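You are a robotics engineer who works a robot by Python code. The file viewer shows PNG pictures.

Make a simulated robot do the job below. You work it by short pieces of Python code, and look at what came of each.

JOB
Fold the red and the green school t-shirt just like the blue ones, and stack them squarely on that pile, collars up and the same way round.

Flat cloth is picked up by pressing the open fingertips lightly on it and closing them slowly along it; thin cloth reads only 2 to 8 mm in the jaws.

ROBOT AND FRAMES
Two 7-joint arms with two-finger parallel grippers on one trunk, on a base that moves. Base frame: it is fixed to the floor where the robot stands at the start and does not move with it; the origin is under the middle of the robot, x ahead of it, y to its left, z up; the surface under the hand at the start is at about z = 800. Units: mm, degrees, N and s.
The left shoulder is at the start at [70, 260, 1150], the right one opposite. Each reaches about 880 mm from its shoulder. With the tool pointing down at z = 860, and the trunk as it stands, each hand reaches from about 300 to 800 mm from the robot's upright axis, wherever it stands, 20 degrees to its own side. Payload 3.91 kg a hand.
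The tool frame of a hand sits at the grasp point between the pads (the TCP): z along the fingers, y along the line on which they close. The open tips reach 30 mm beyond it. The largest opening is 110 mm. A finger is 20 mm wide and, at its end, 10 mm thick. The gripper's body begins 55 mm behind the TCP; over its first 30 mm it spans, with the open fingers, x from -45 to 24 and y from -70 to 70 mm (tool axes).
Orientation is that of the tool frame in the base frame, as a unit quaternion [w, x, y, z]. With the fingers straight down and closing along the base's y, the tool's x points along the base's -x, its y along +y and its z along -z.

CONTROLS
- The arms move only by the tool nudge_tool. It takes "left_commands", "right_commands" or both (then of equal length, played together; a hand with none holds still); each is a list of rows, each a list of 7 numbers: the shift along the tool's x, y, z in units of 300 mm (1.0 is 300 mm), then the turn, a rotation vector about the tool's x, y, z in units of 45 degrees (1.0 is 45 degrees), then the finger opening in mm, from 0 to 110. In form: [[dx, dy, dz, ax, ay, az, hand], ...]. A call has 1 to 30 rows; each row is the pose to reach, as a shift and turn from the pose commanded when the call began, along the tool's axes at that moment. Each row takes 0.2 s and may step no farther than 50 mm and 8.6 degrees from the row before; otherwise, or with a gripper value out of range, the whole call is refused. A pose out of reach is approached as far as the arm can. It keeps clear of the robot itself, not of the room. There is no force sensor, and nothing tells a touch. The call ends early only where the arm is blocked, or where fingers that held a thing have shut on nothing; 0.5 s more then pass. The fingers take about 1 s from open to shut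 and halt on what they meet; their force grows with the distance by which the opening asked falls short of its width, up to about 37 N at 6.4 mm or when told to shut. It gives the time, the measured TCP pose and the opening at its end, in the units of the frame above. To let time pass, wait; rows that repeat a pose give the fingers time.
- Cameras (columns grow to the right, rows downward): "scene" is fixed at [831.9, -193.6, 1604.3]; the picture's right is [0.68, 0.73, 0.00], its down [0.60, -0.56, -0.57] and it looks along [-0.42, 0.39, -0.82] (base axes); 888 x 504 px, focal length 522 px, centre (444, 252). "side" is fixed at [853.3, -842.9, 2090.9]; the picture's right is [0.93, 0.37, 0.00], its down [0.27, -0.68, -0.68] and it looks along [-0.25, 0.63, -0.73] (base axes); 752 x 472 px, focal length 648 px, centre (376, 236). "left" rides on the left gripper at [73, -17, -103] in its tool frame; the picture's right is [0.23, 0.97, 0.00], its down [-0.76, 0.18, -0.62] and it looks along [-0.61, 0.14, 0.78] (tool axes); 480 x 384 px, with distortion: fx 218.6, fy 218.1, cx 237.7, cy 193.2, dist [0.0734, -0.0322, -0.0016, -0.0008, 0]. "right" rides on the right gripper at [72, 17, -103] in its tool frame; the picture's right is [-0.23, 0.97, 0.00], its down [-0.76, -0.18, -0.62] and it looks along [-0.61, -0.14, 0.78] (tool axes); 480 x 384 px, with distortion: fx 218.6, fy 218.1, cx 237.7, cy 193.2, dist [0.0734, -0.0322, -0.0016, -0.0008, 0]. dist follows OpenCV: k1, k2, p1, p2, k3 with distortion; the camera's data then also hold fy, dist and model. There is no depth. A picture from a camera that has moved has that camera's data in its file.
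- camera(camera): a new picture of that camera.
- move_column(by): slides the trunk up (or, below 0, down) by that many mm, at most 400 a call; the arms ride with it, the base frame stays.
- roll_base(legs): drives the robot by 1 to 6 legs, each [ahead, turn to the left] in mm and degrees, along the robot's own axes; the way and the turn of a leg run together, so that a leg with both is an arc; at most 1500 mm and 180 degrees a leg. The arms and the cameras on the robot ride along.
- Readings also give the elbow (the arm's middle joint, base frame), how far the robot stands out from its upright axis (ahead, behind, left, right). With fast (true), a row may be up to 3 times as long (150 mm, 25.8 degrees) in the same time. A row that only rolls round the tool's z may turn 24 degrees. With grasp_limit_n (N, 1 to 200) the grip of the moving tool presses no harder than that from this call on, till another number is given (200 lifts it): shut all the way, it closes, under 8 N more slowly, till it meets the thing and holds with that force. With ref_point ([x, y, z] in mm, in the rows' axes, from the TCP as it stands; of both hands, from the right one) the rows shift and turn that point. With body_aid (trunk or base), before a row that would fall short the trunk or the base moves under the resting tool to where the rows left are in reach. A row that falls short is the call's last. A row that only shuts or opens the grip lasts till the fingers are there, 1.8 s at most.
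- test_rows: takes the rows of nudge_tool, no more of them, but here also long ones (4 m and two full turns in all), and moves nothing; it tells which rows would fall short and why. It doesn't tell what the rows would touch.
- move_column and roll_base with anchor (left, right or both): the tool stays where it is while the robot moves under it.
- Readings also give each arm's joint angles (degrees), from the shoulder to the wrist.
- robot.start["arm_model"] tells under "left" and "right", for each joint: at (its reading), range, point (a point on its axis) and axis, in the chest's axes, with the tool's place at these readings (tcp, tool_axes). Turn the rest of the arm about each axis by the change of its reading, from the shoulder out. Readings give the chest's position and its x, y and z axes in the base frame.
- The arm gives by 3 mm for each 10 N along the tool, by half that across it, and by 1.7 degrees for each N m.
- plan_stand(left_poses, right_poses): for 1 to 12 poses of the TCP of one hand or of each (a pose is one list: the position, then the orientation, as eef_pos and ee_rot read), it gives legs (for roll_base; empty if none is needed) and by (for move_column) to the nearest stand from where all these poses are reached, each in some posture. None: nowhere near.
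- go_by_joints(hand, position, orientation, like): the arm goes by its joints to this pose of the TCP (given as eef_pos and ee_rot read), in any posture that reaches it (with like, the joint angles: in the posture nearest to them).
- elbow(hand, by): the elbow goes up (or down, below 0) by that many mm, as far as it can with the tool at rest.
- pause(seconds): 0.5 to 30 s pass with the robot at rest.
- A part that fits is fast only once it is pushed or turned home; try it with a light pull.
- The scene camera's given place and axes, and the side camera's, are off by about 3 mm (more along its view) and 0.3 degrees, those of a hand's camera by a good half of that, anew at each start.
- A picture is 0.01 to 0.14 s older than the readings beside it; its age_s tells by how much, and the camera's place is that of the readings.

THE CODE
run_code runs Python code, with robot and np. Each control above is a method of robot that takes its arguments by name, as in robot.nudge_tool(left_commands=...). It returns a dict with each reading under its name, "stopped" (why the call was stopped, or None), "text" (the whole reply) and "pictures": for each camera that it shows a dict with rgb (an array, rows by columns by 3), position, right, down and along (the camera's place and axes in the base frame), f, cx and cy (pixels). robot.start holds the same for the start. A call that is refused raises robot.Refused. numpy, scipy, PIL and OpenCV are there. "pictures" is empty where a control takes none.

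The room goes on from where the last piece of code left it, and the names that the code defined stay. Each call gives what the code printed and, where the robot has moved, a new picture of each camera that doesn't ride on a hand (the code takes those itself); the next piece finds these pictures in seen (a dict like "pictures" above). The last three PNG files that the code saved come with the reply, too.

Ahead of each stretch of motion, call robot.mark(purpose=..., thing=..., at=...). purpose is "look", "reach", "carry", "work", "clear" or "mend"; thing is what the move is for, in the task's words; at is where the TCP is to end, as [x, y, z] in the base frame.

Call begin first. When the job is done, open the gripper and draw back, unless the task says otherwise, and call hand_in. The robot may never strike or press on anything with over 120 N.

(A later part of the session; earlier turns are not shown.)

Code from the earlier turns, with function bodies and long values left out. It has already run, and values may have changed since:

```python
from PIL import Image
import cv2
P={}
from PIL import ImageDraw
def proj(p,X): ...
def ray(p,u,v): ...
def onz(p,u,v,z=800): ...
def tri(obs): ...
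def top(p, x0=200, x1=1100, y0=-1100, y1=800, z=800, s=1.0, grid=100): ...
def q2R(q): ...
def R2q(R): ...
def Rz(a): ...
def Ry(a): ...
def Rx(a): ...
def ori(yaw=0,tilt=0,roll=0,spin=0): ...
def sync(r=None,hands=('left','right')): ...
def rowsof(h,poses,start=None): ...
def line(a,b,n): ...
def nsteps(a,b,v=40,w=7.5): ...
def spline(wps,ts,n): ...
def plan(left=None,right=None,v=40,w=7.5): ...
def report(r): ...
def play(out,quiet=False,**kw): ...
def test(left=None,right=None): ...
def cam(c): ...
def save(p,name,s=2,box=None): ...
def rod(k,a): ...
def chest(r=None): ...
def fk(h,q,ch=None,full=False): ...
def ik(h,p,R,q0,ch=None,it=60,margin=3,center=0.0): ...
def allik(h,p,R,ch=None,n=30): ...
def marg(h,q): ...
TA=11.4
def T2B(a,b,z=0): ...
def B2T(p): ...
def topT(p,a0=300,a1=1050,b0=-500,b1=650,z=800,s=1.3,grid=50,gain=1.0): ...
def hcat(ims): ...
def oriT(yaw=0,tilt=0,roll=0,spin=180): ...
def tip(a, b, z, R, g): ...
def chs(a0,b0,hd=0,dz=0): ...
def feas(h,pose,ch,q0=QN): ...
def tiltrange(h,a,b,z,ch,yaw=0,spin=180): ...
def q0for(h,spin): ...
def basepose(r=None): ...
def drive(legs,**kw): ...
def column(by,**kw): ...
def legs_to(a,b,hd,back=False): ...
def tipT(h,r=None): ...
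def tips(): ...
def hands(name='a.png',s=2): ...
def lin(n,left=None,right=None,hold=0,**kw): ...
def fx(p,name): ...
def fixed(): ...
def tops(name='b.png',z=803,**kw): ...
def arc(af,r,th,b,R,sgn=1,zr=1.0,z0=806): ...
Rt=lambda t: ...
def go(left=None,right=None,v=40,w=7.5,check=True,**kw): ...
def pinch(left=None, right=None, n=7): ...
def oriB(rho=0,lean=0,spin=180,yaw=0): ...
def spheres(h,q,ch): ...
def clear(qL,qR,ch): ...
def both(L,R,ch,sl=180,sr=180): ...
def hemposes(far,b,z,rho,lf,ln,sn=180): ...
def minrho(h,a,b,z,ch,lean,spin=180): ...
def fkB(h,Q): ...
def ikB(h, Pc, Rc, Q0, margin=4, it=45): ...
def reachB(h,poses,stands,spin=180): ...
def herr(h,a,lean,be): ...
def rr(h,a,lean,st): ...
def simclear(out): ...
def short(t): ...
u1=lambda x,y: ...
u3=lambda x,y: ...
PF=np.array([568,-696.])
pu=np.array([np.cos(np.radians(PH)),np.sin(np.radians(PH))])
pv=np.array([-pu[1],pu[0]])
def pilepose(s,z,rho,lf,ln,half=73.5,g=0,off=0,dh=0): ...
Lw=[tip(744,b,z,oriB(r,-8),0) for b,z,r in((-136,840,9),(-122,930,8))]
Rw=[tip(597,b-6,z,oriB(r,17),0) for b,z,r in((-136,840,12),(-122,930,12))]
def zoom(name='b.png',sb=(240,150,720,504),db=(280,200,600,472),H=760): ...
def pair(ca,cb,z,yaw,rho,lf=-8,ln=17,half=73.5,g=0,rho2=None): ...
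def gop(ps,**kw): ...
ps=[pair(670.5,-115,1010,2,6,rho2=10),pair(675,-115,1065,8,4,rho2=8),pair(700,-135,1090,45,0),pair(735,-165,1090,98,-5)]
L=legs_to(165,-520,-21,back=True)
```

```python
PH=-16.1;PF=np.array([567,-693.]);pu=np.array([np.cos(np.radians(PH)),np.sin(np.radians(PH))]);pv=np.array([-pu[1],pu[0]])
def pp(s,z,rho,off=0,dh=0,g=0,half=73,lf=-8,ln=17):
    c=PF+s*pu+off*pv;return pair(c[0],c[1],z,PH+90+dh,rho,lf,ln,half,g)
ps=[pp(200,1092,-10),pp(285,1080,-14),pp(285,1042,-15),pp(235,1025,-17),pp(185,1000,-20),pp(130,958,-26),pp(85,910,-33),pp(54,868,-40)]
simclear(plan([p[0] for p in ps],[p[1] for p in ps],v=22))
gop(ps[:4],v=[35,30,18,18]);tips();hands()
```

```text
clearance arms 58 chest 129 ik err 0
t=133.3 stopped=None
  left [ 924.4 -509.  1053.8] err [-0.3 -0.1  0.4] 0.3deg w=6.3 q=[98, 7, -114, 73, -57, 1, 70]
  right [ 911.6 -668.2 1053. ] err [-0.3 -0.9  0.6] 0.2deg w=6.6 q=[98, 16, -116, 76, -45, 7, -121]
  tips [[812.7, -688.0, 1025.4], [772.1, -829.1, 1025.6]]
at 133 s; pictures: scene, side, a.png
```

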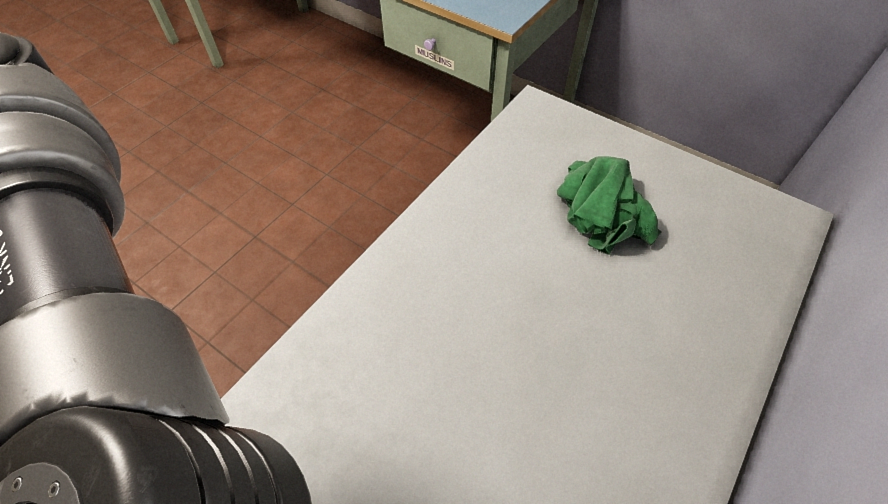

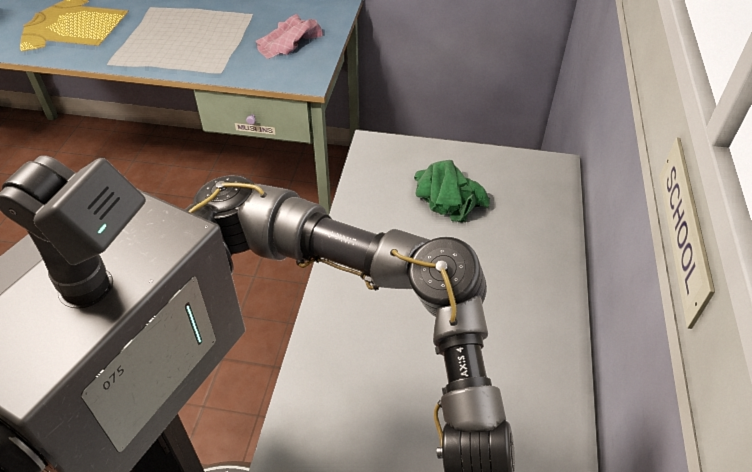

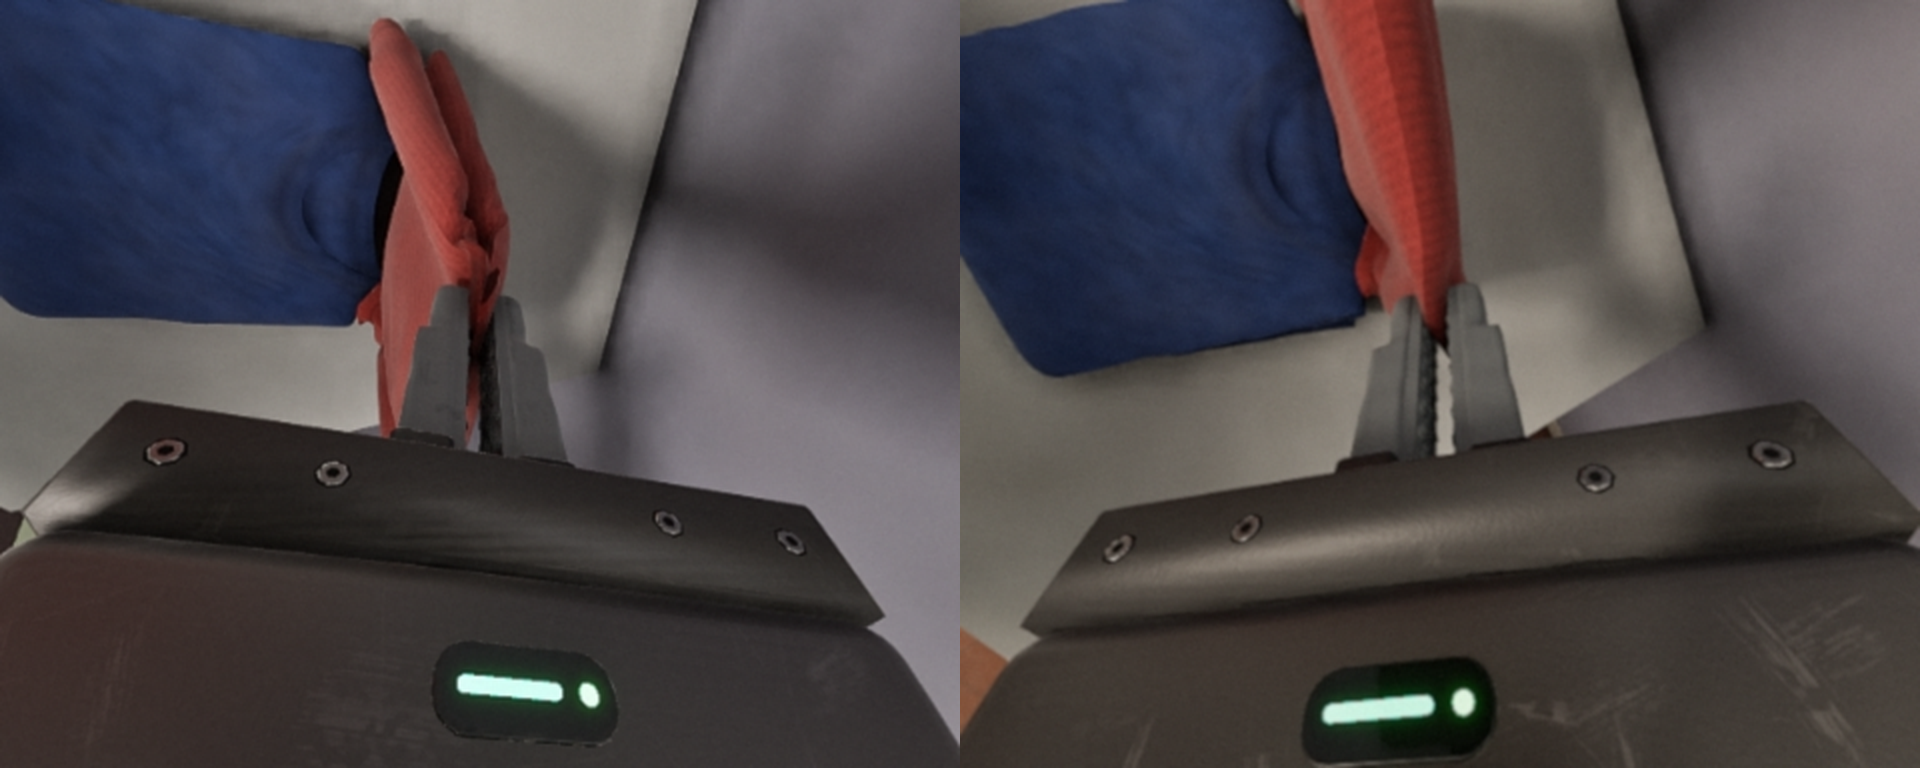

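```python
gop(ps[4:6],v=20);tips();hands('b.png')
gop(ps[6:],v=20);tips();hands()
def topP(p,z=845,s=2.4,gain=1.4,s0=-60,s1=320,w=170):
    W=int(2*w*s);H=int((s1-s0)*s)
    Sg,Vg=np.meshgrid(s1-(np.arange(H)+.5)/s,w-(np.arange(W)+.5)/s,indexing='ij')
    AB=PF+Sg[...,None]*pu+Vg[...,None]*pv
    X=np.concatenate([AB,np.full_like(Sg,z)[...,None]],-1)@Rz(TA).T
    uv=np.nan_to_num(proj(p,X),nan=-10).astype(np.float32)
    im=Image.fromarray(np.clip(cv2.remap(p['rgb'],uv[...,0],uv[...,1],cv2.INTER_CUBIC)*gain,0,255).astype(np.uint8));d=ImageDraw.Draw(im,'RGBA')
    f=lambda sv,v:((w-v)*s,(s1-sv)*s)
    for x in range(-50,s1,50): d.line([f(x,w),f(x,-w)],fill=(255,255,0,50));d.text(f(x,w-1),str(x),fill=(255,255,0,255))
    for y in range(-150,151,50): d.line([f(s0,y),f(s1,y)],fill=(255,255,0,50));d.text(f(s1-1,y),str(y),fill=(255,255,0,255))
    d.line([f(0,96),f(216,97),f(238,53),f(222,0),f(238,-53),f(214,-97),f(0,-96),f(0,96)],fill=(0,255,255,200))
    return im
hcat([topP(P['left']),topP(P['right'])]).save('c.png')
```

```text
t=136.1 stopped=None
  left [ 816.4 -501.3  984.9] err [ 0.7 -1.4  0.2] 0.3deg w=6.3 q=[92, 10, -116, 102, -57, -29, 90]
  right [ 803.4 -659.5  983.7] err [ 0.3 -1.1 -0.1] 0.2deg w=6.6 q=[91, 24, -119, 105, -37, -25, -114]
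  tips [[712.6, -660.3, 958.2], [671.6, -800.3, 957.9]]
t=138.0 stopped=None
  left [ 734.1 -494.3  891.6] err [ 0.2 -1.1  0.8] 0.2deg w=6.3 q=[77, 2, -126, 107, -61, -63, 105]
  right [ 721.9 -652.9  889.9] err [ 0.4 -1.2 -0.1] 0.2deg w=6.6 q=[72, 28, -129, 113, 1, -56, -147]
  tips [[639.0, -639.0, 868.8], [598.8, -779.4, 868.0]]
at 140 s; pictures: scene, side, b.png, a.png, c.png
```

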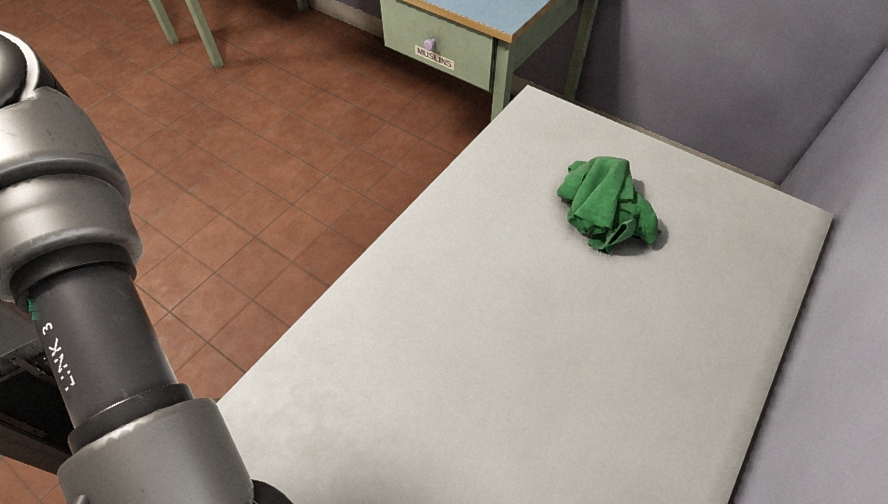

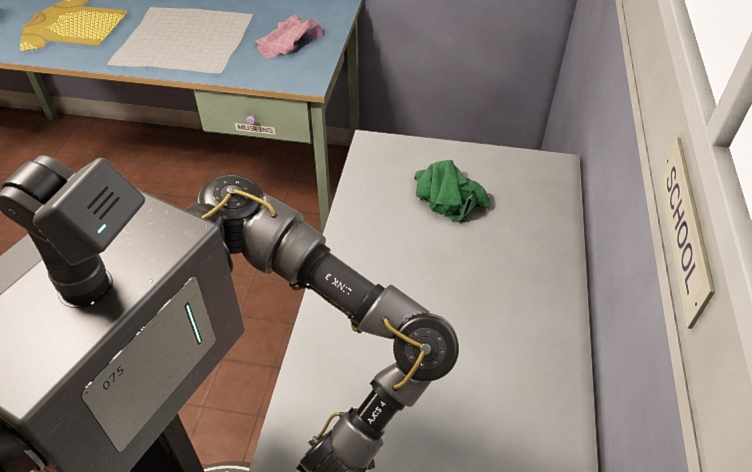

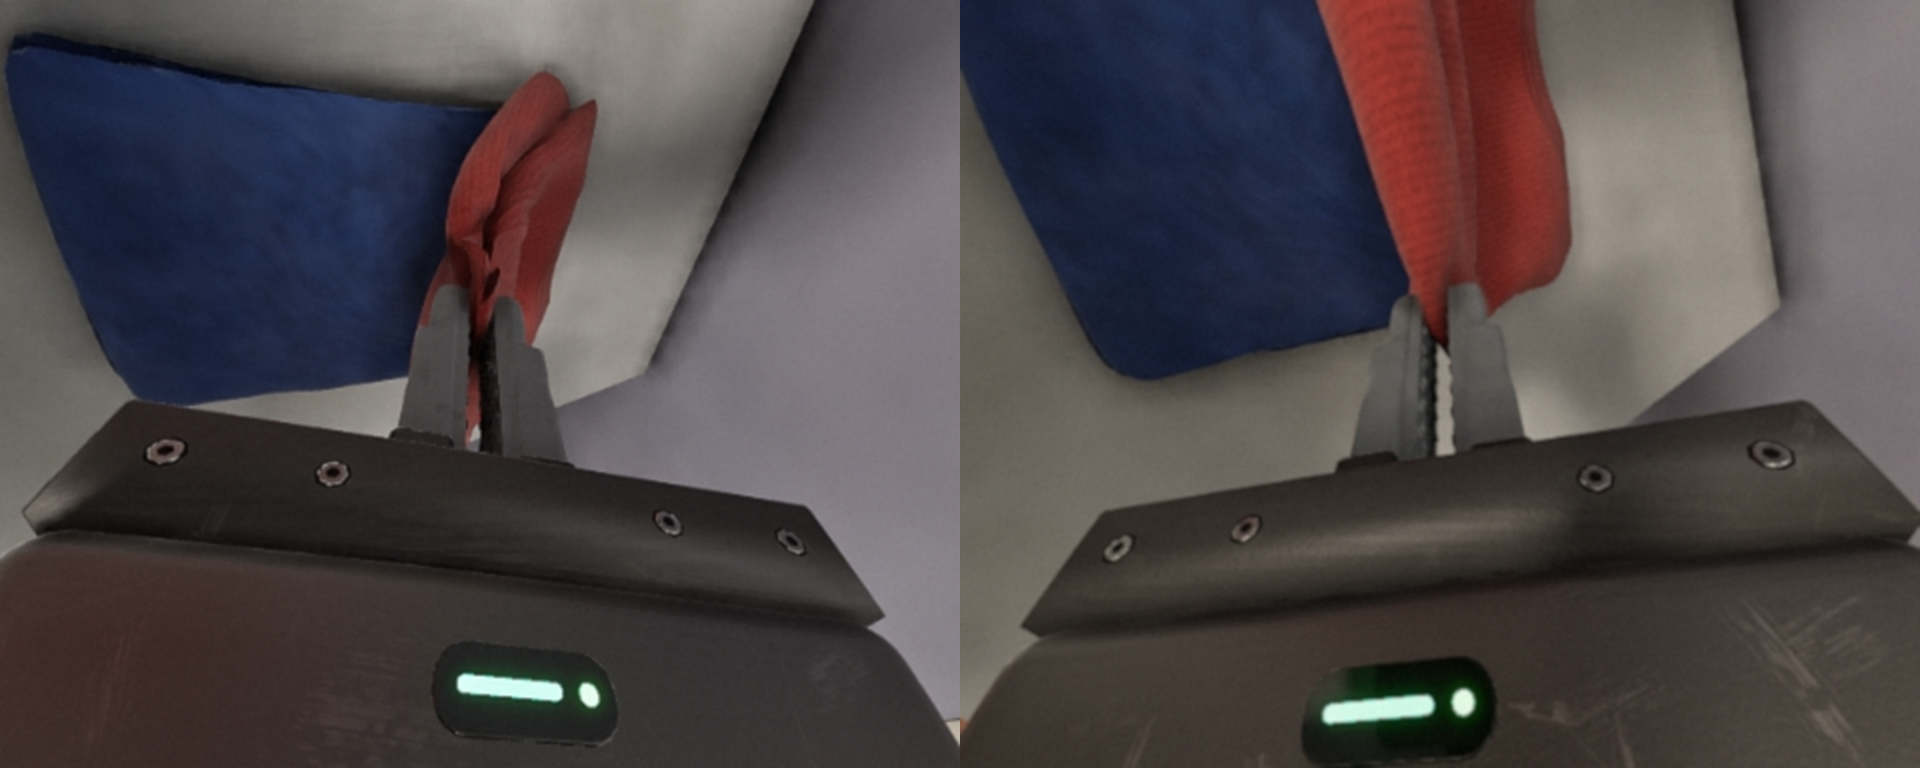

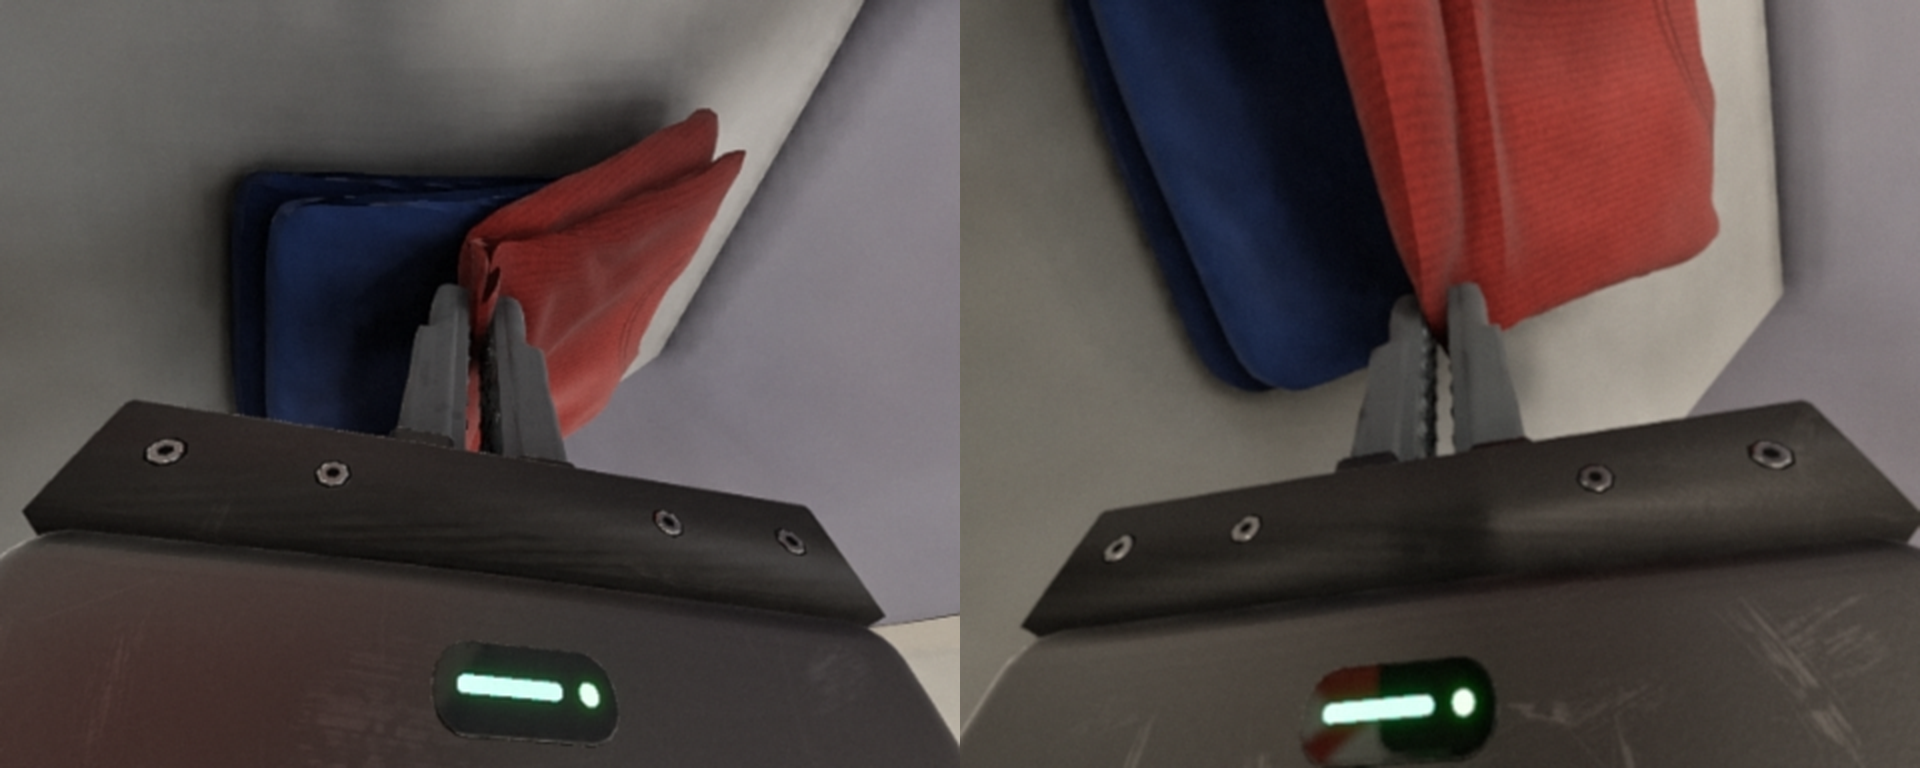

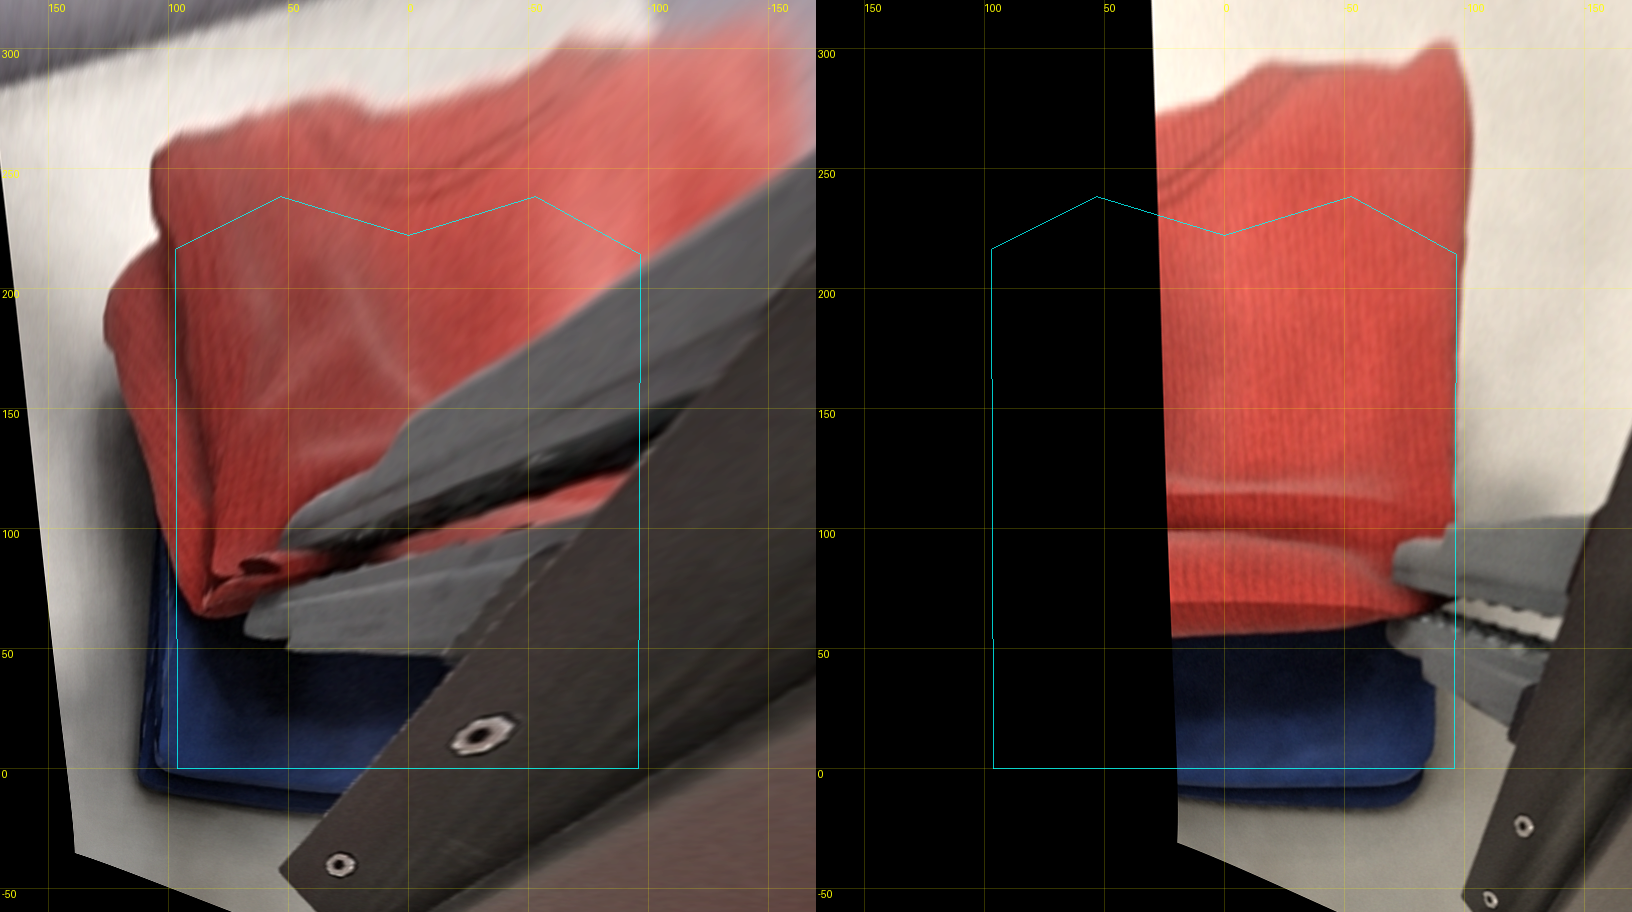

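```python
def toP(X):
    t=B2T(X);d=t[:2]-PF;return np.array([d@pu,d@pv,t[2]])
def onv(p,u,v,vv):
    o=toP(p['position']);e=toP(p['position']+ray(p,u,v))-o;return (o+e*(vv-o[1])/e[1]).round(0)
pl=P['left'];prr=P['right']
print(toP(pl['position']),toP(prr['position']))
for nm,(u,v) in dict(hem=(706,110),hem2=(716,135),sh=(744,152)).items():
    print(nm,[onv(pl,u/2,v/2,vv) for vv in(85,95,105,115)])
print('shR',[toP(onz(prr,(1718-960)/2,232/2,z)).round(0) for z in(845,855,865,875)])
print('colR',[toP(onz(prr,(1714-960)/2,100/2,z)).round(0) for z in(845,855,865,875)])
save(pl,'a.png',6,(200,30,400,230))
```

```text
[-36.87706949 163.0829448  950.8       ] [-29.12583142 -43.47650986 992.5       ]
hem [array([436.,  85., 728.]), array([375.,  95., 756.]), array([315., 105., 785.]), array([254., 115., 813.])]
hem2 [array([369.,  85., 777.]), array([317.,  95., 799.]), array([265., 105., 822.]), array([213., 115., 844.])]
sh [array([360.,  85., 807.]), array([309.,  95., 825.]), array([258., 105., 844.]), array([208., 115., 862.])]
shR [array([302., -95., 845.]), array([280., -92., 855.]), array([257., -88., 865.]), array([235., -85., 875.])]
colR [array([294., -19., 845.]), array([272., -21., 855.]), array([250., -22., 865.]), array([228., -24., 875.])]
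at 140 s; pictures: a.png
```

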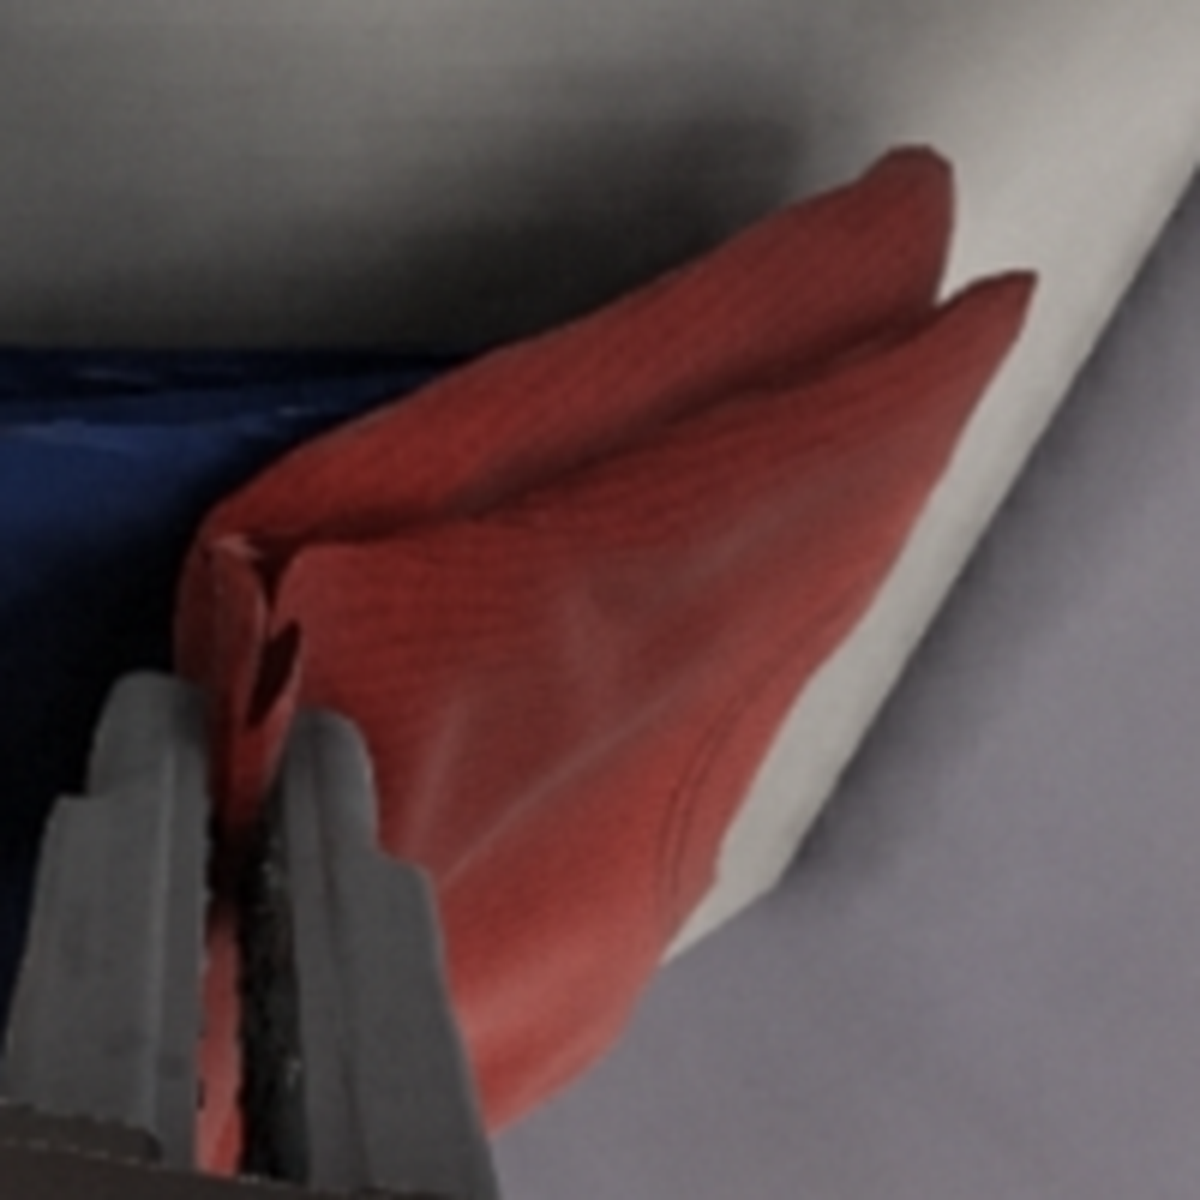

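```python
gop([pp(42,860,-41,off=0,dh=-2.5),pp(33,854,-42,off=0,dh=-4)],v=8);tips();hands()
pl=P['left'];prr=P['right']
hcat([topP(P['left'],855),topP(P['right'],860)]).save('c.png')
```

```text
t=143.0 stopped=None
  left [ 718.6 -491.3  876.8] err [ 0.9 -0.6  0.7] 0.4deg w=6.6 q=[74, 4, -128, 108, -54, -70, 95]
  right [ 695.2 -649.1  875. ] err [ 0.9 -1.2 -0.3] 0.3deg w=6.6 q=[68, 25, -135, 114, 20, -65, -158]
  tips [[624.7, -634.3, 854.8], [574.3, -772.1, 853.8]]
at 144 s; pictures: scene, side, a.png, c.png
```

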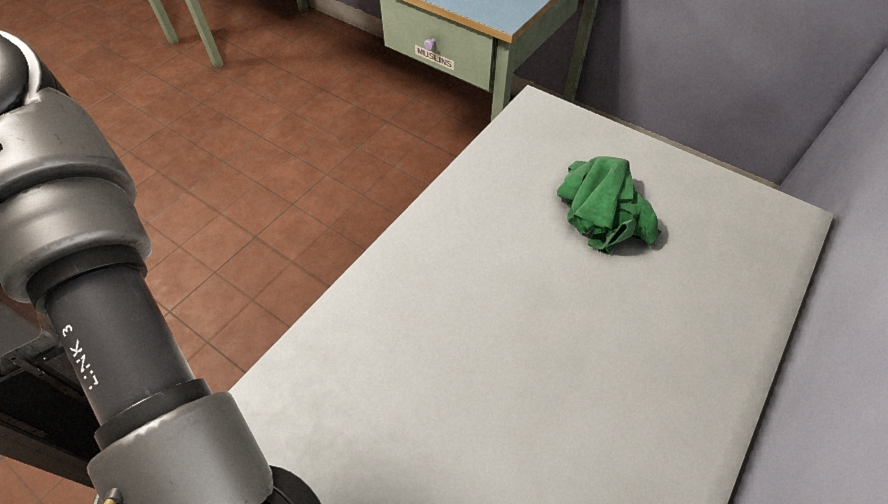

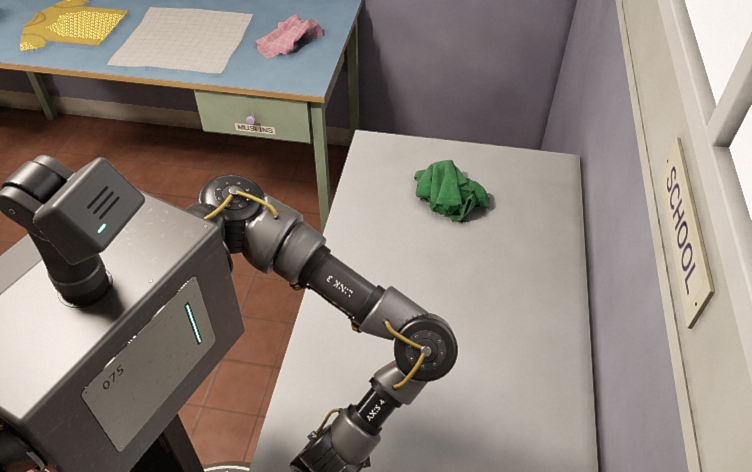

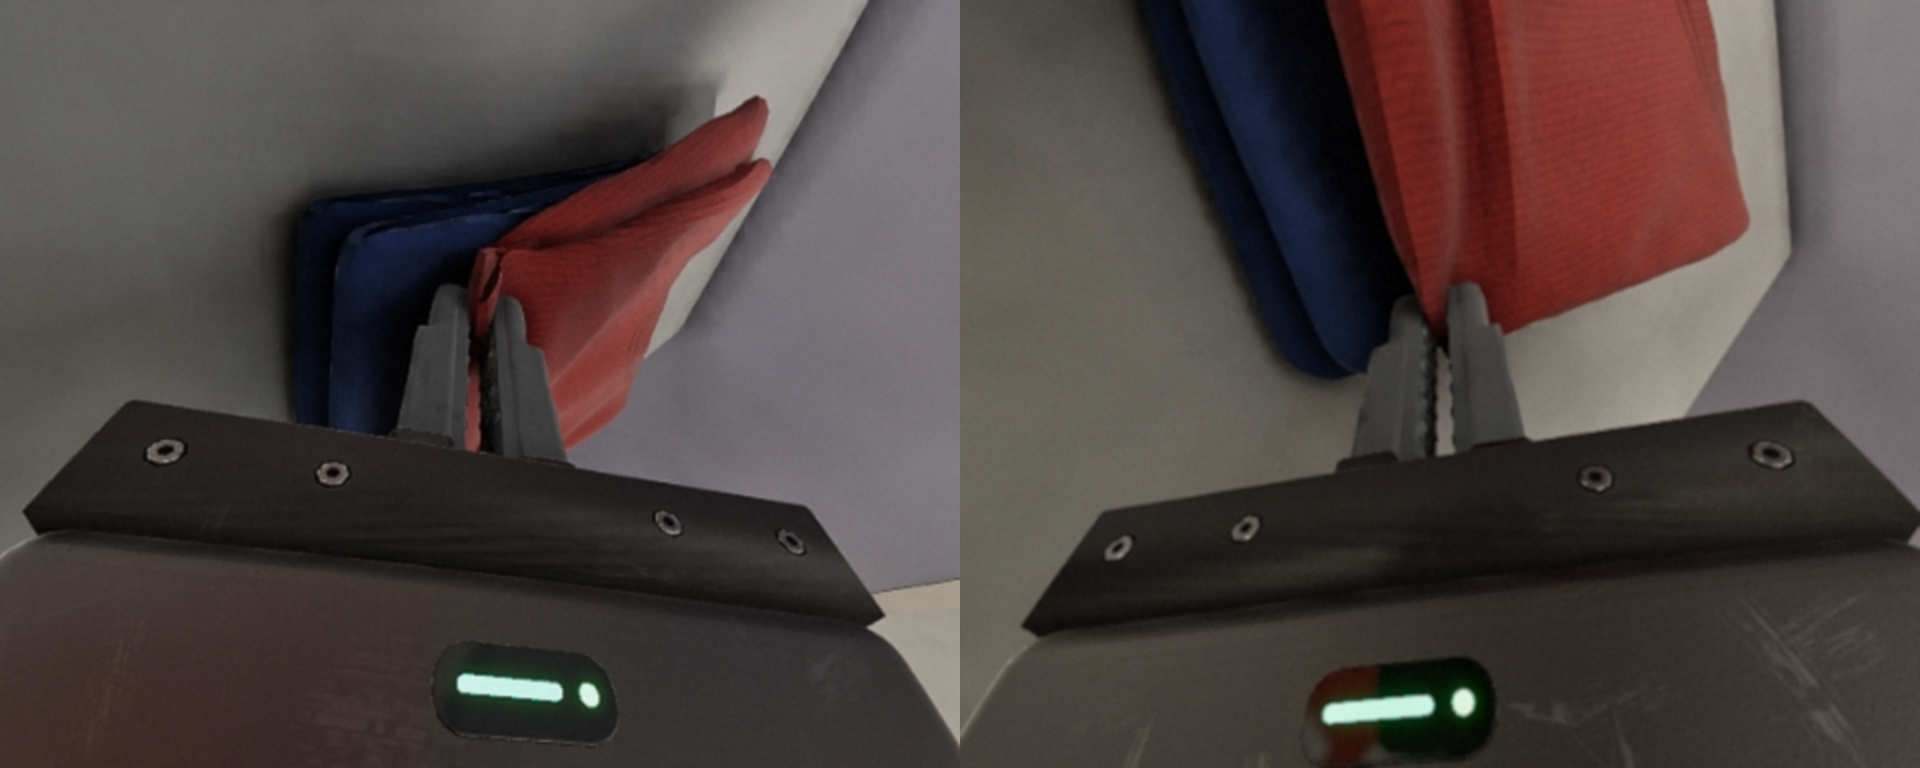

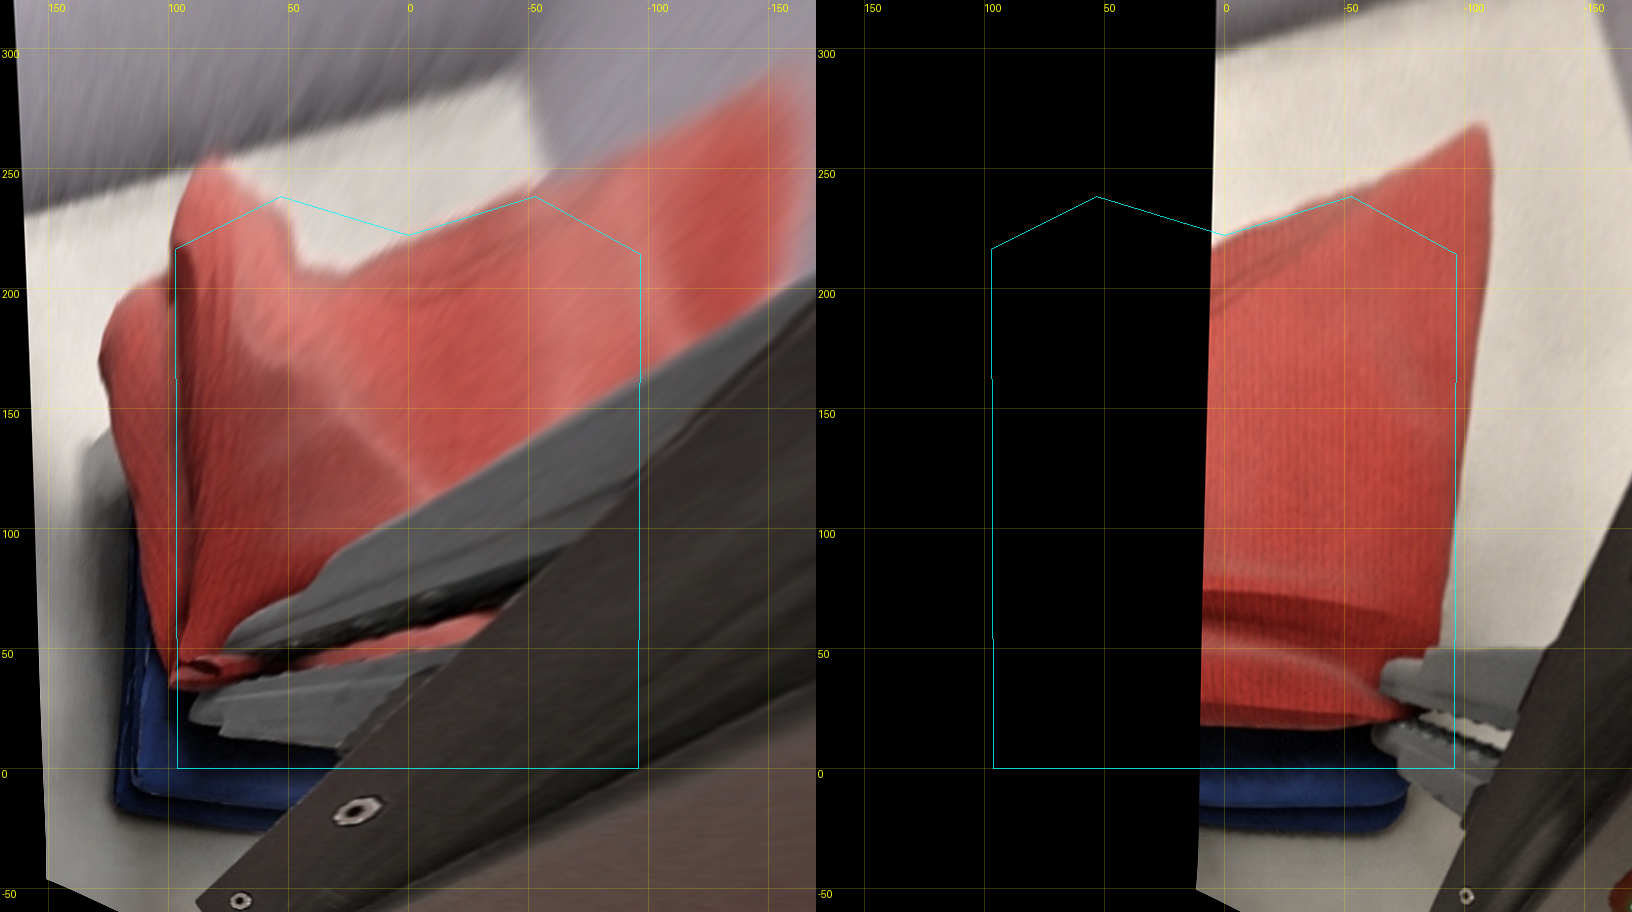

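```python
robot.mark(purpose='clear',thing='folded red t-shirt',at=T2B(*(PF+110*pu+150*pv),1050).tolist())
x=pp(31,861,-41,dh=-4,g=30);lin(3,left=x[0],right=x[1],hold=1)
ps=[pp(0,868,-36,dh=-3,g=34),pp(-10,915,-26,dh=-2,g=50,off=10),pp(60,990,-10,g=90,off=50,half=95),pp(120,1020,0,g=110,off=85,half=105,lf=0,ln=5)]
simclear(plan([p[0] for p in ps],[p[1] for p in ps],v=30))
gop(ps,v=[15,25,35,35]);tips();pl,prr=hands();R1=(pl,prr)
hcat([topP(P['left'],850),topP(P['right'],850)]).save('c.png')
```

```text
t=144.4 stopped=None
  left [ 716.9 -491.7  884.1] err [ 0.8 -1.1  0.7] 0.1deg w=30.4 q=[74, 5, -126, 109, -57, -68, 96]
  right [ 692.8 -649.3  882.3] err [ 0.1 -1.5 -0.4] 0.2deg w=30.1 q=[69, 26, -132, 116, 14, -65, -155]
  clearance arms 59 chest 125 ik err 0
t=148.1 stopped=None
  left [ 828.4 -387.5 1050. ] err [0.4 0.2 0. ] 0.3deg w=109.9 q=[101, 20, -114, 93, -70, 9, 76]
  right [ 811.4 -600.2 1049.4] err [ 0.9 -0.6 -0.5] 0.3deg w=109.5 q=[99, 5, -112, 81, -66, 14, -106]
  tips [[735.5, -543.5, 1020.0], [677.4, -746.1, 1019.5]]
at 148 s; pictures: scene, side, a.png, c.png
```

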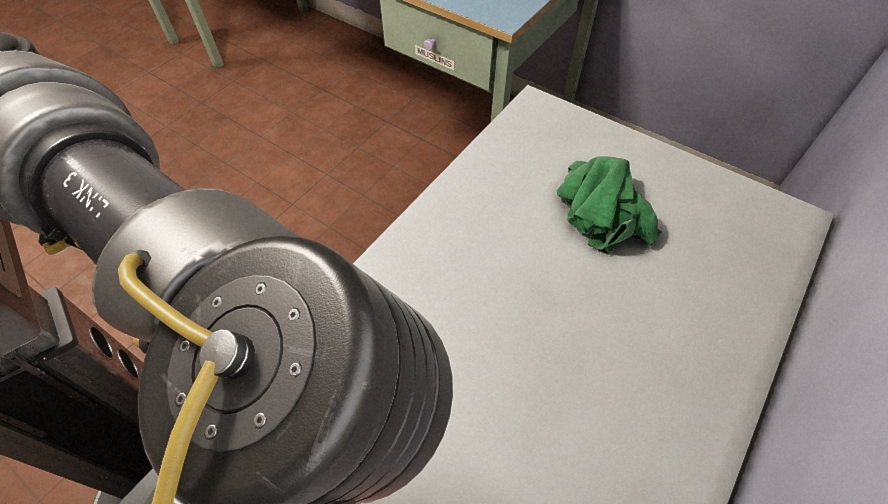

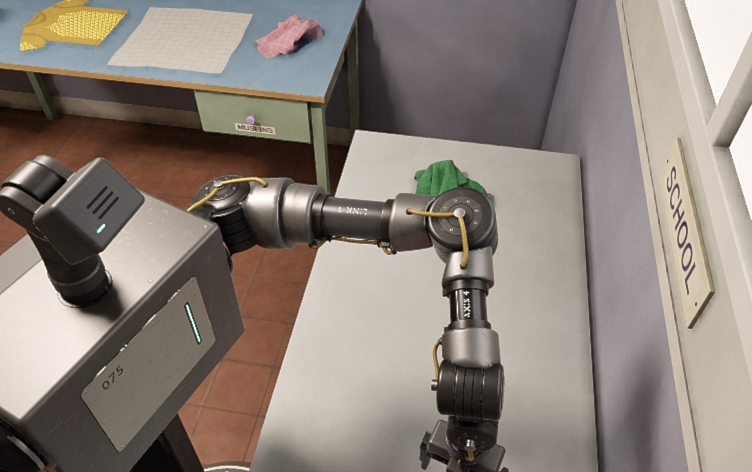

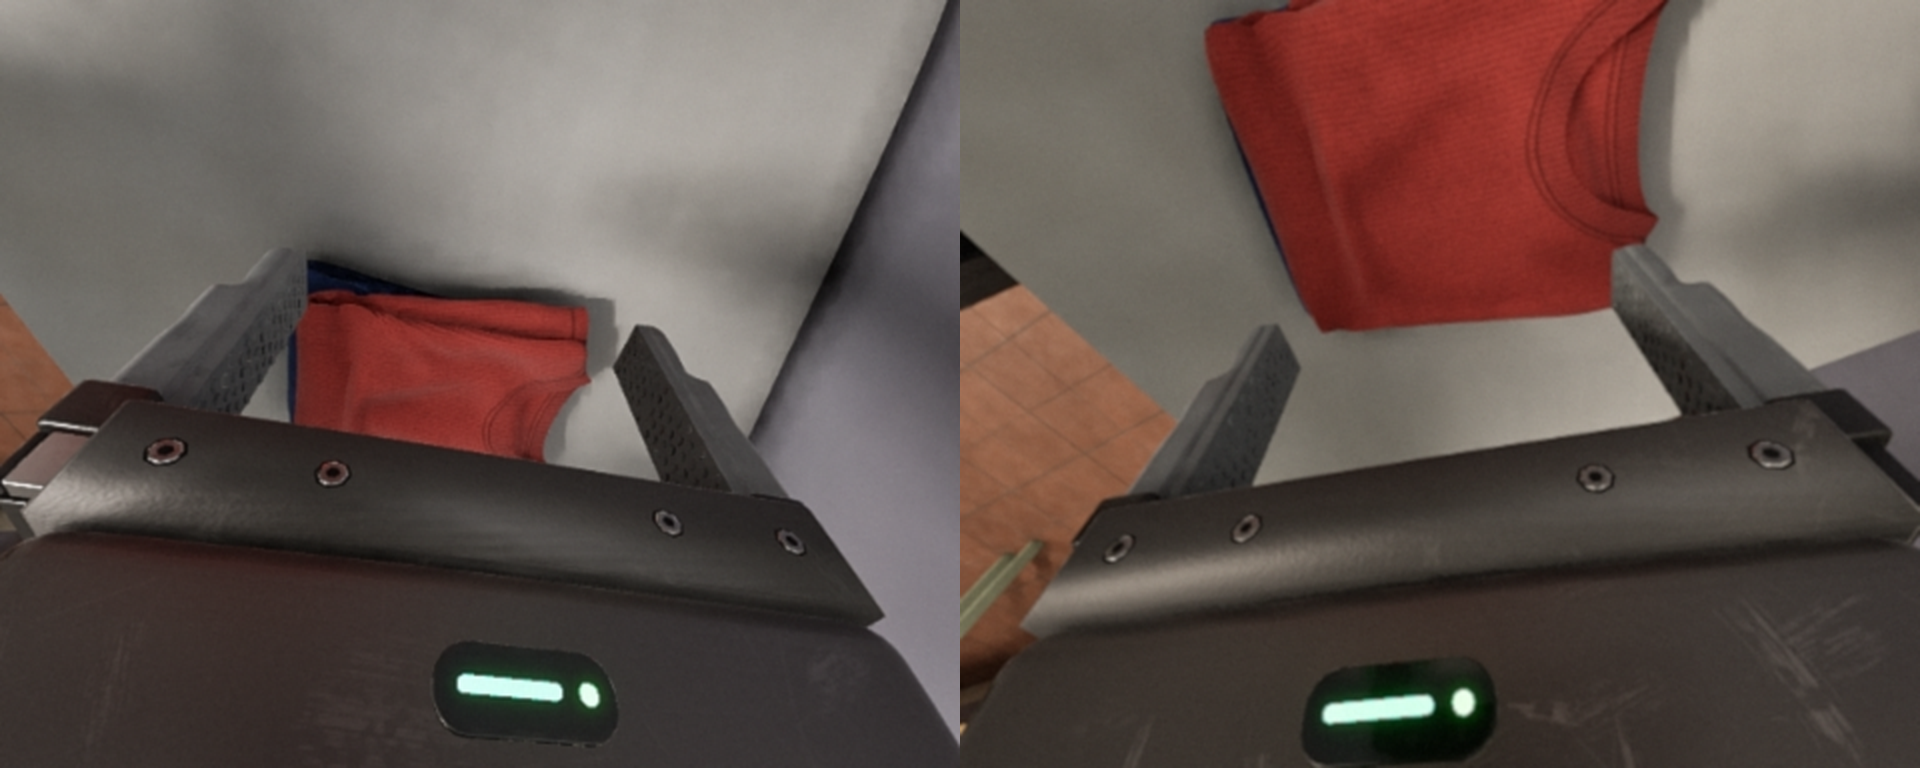

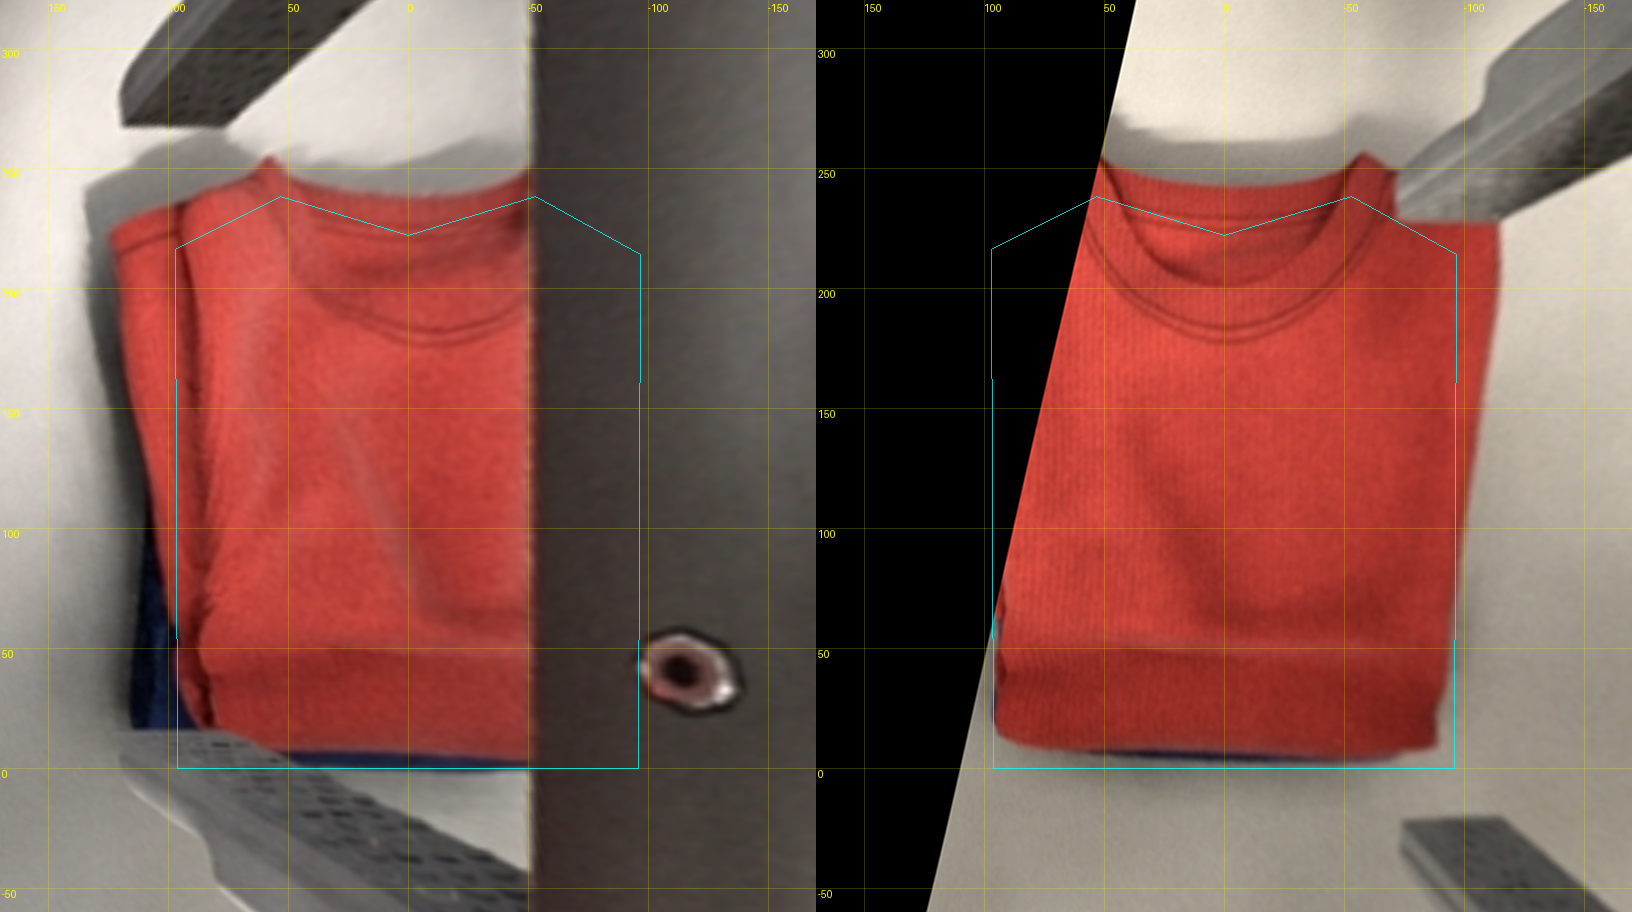

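```python
pl,prr=R1
for nm,a,b in(('foldL',(312,295),(1208-960,33)),('neck',(484,428),(1527-960,132)),('collarL',(591,381),(1668-960,0))):
    X,e=tri([(pl,a[0]/2-.25,a[1]/2-.25),(prr,b[0]/2-.25,b[1]/2-.25)]);print(nm,toP(X).round(0),e)
print([toP(onz(pl,588/2,308/2,z)).round(0) for z in(825,835,845)])
save(pl,'a.png',8,(140,120,320,240))
```

```text
foldL [ 20.  91. 858.] [array([-1.1,  0.1]), array([ 1.4, -0.6])]
neck [172.  13. 884.] [array([1.3, 0.2]), array([-2.1,  0.9])]
collarL [259.  52. 841.] [array([-0.3, -0.1]), array([ 0.6, -0.3])]
[array([236., 112., 825.]), array([232., 117., 835.]), array([228., 122., 845.])]
at 148 s; pictures: a.png
```

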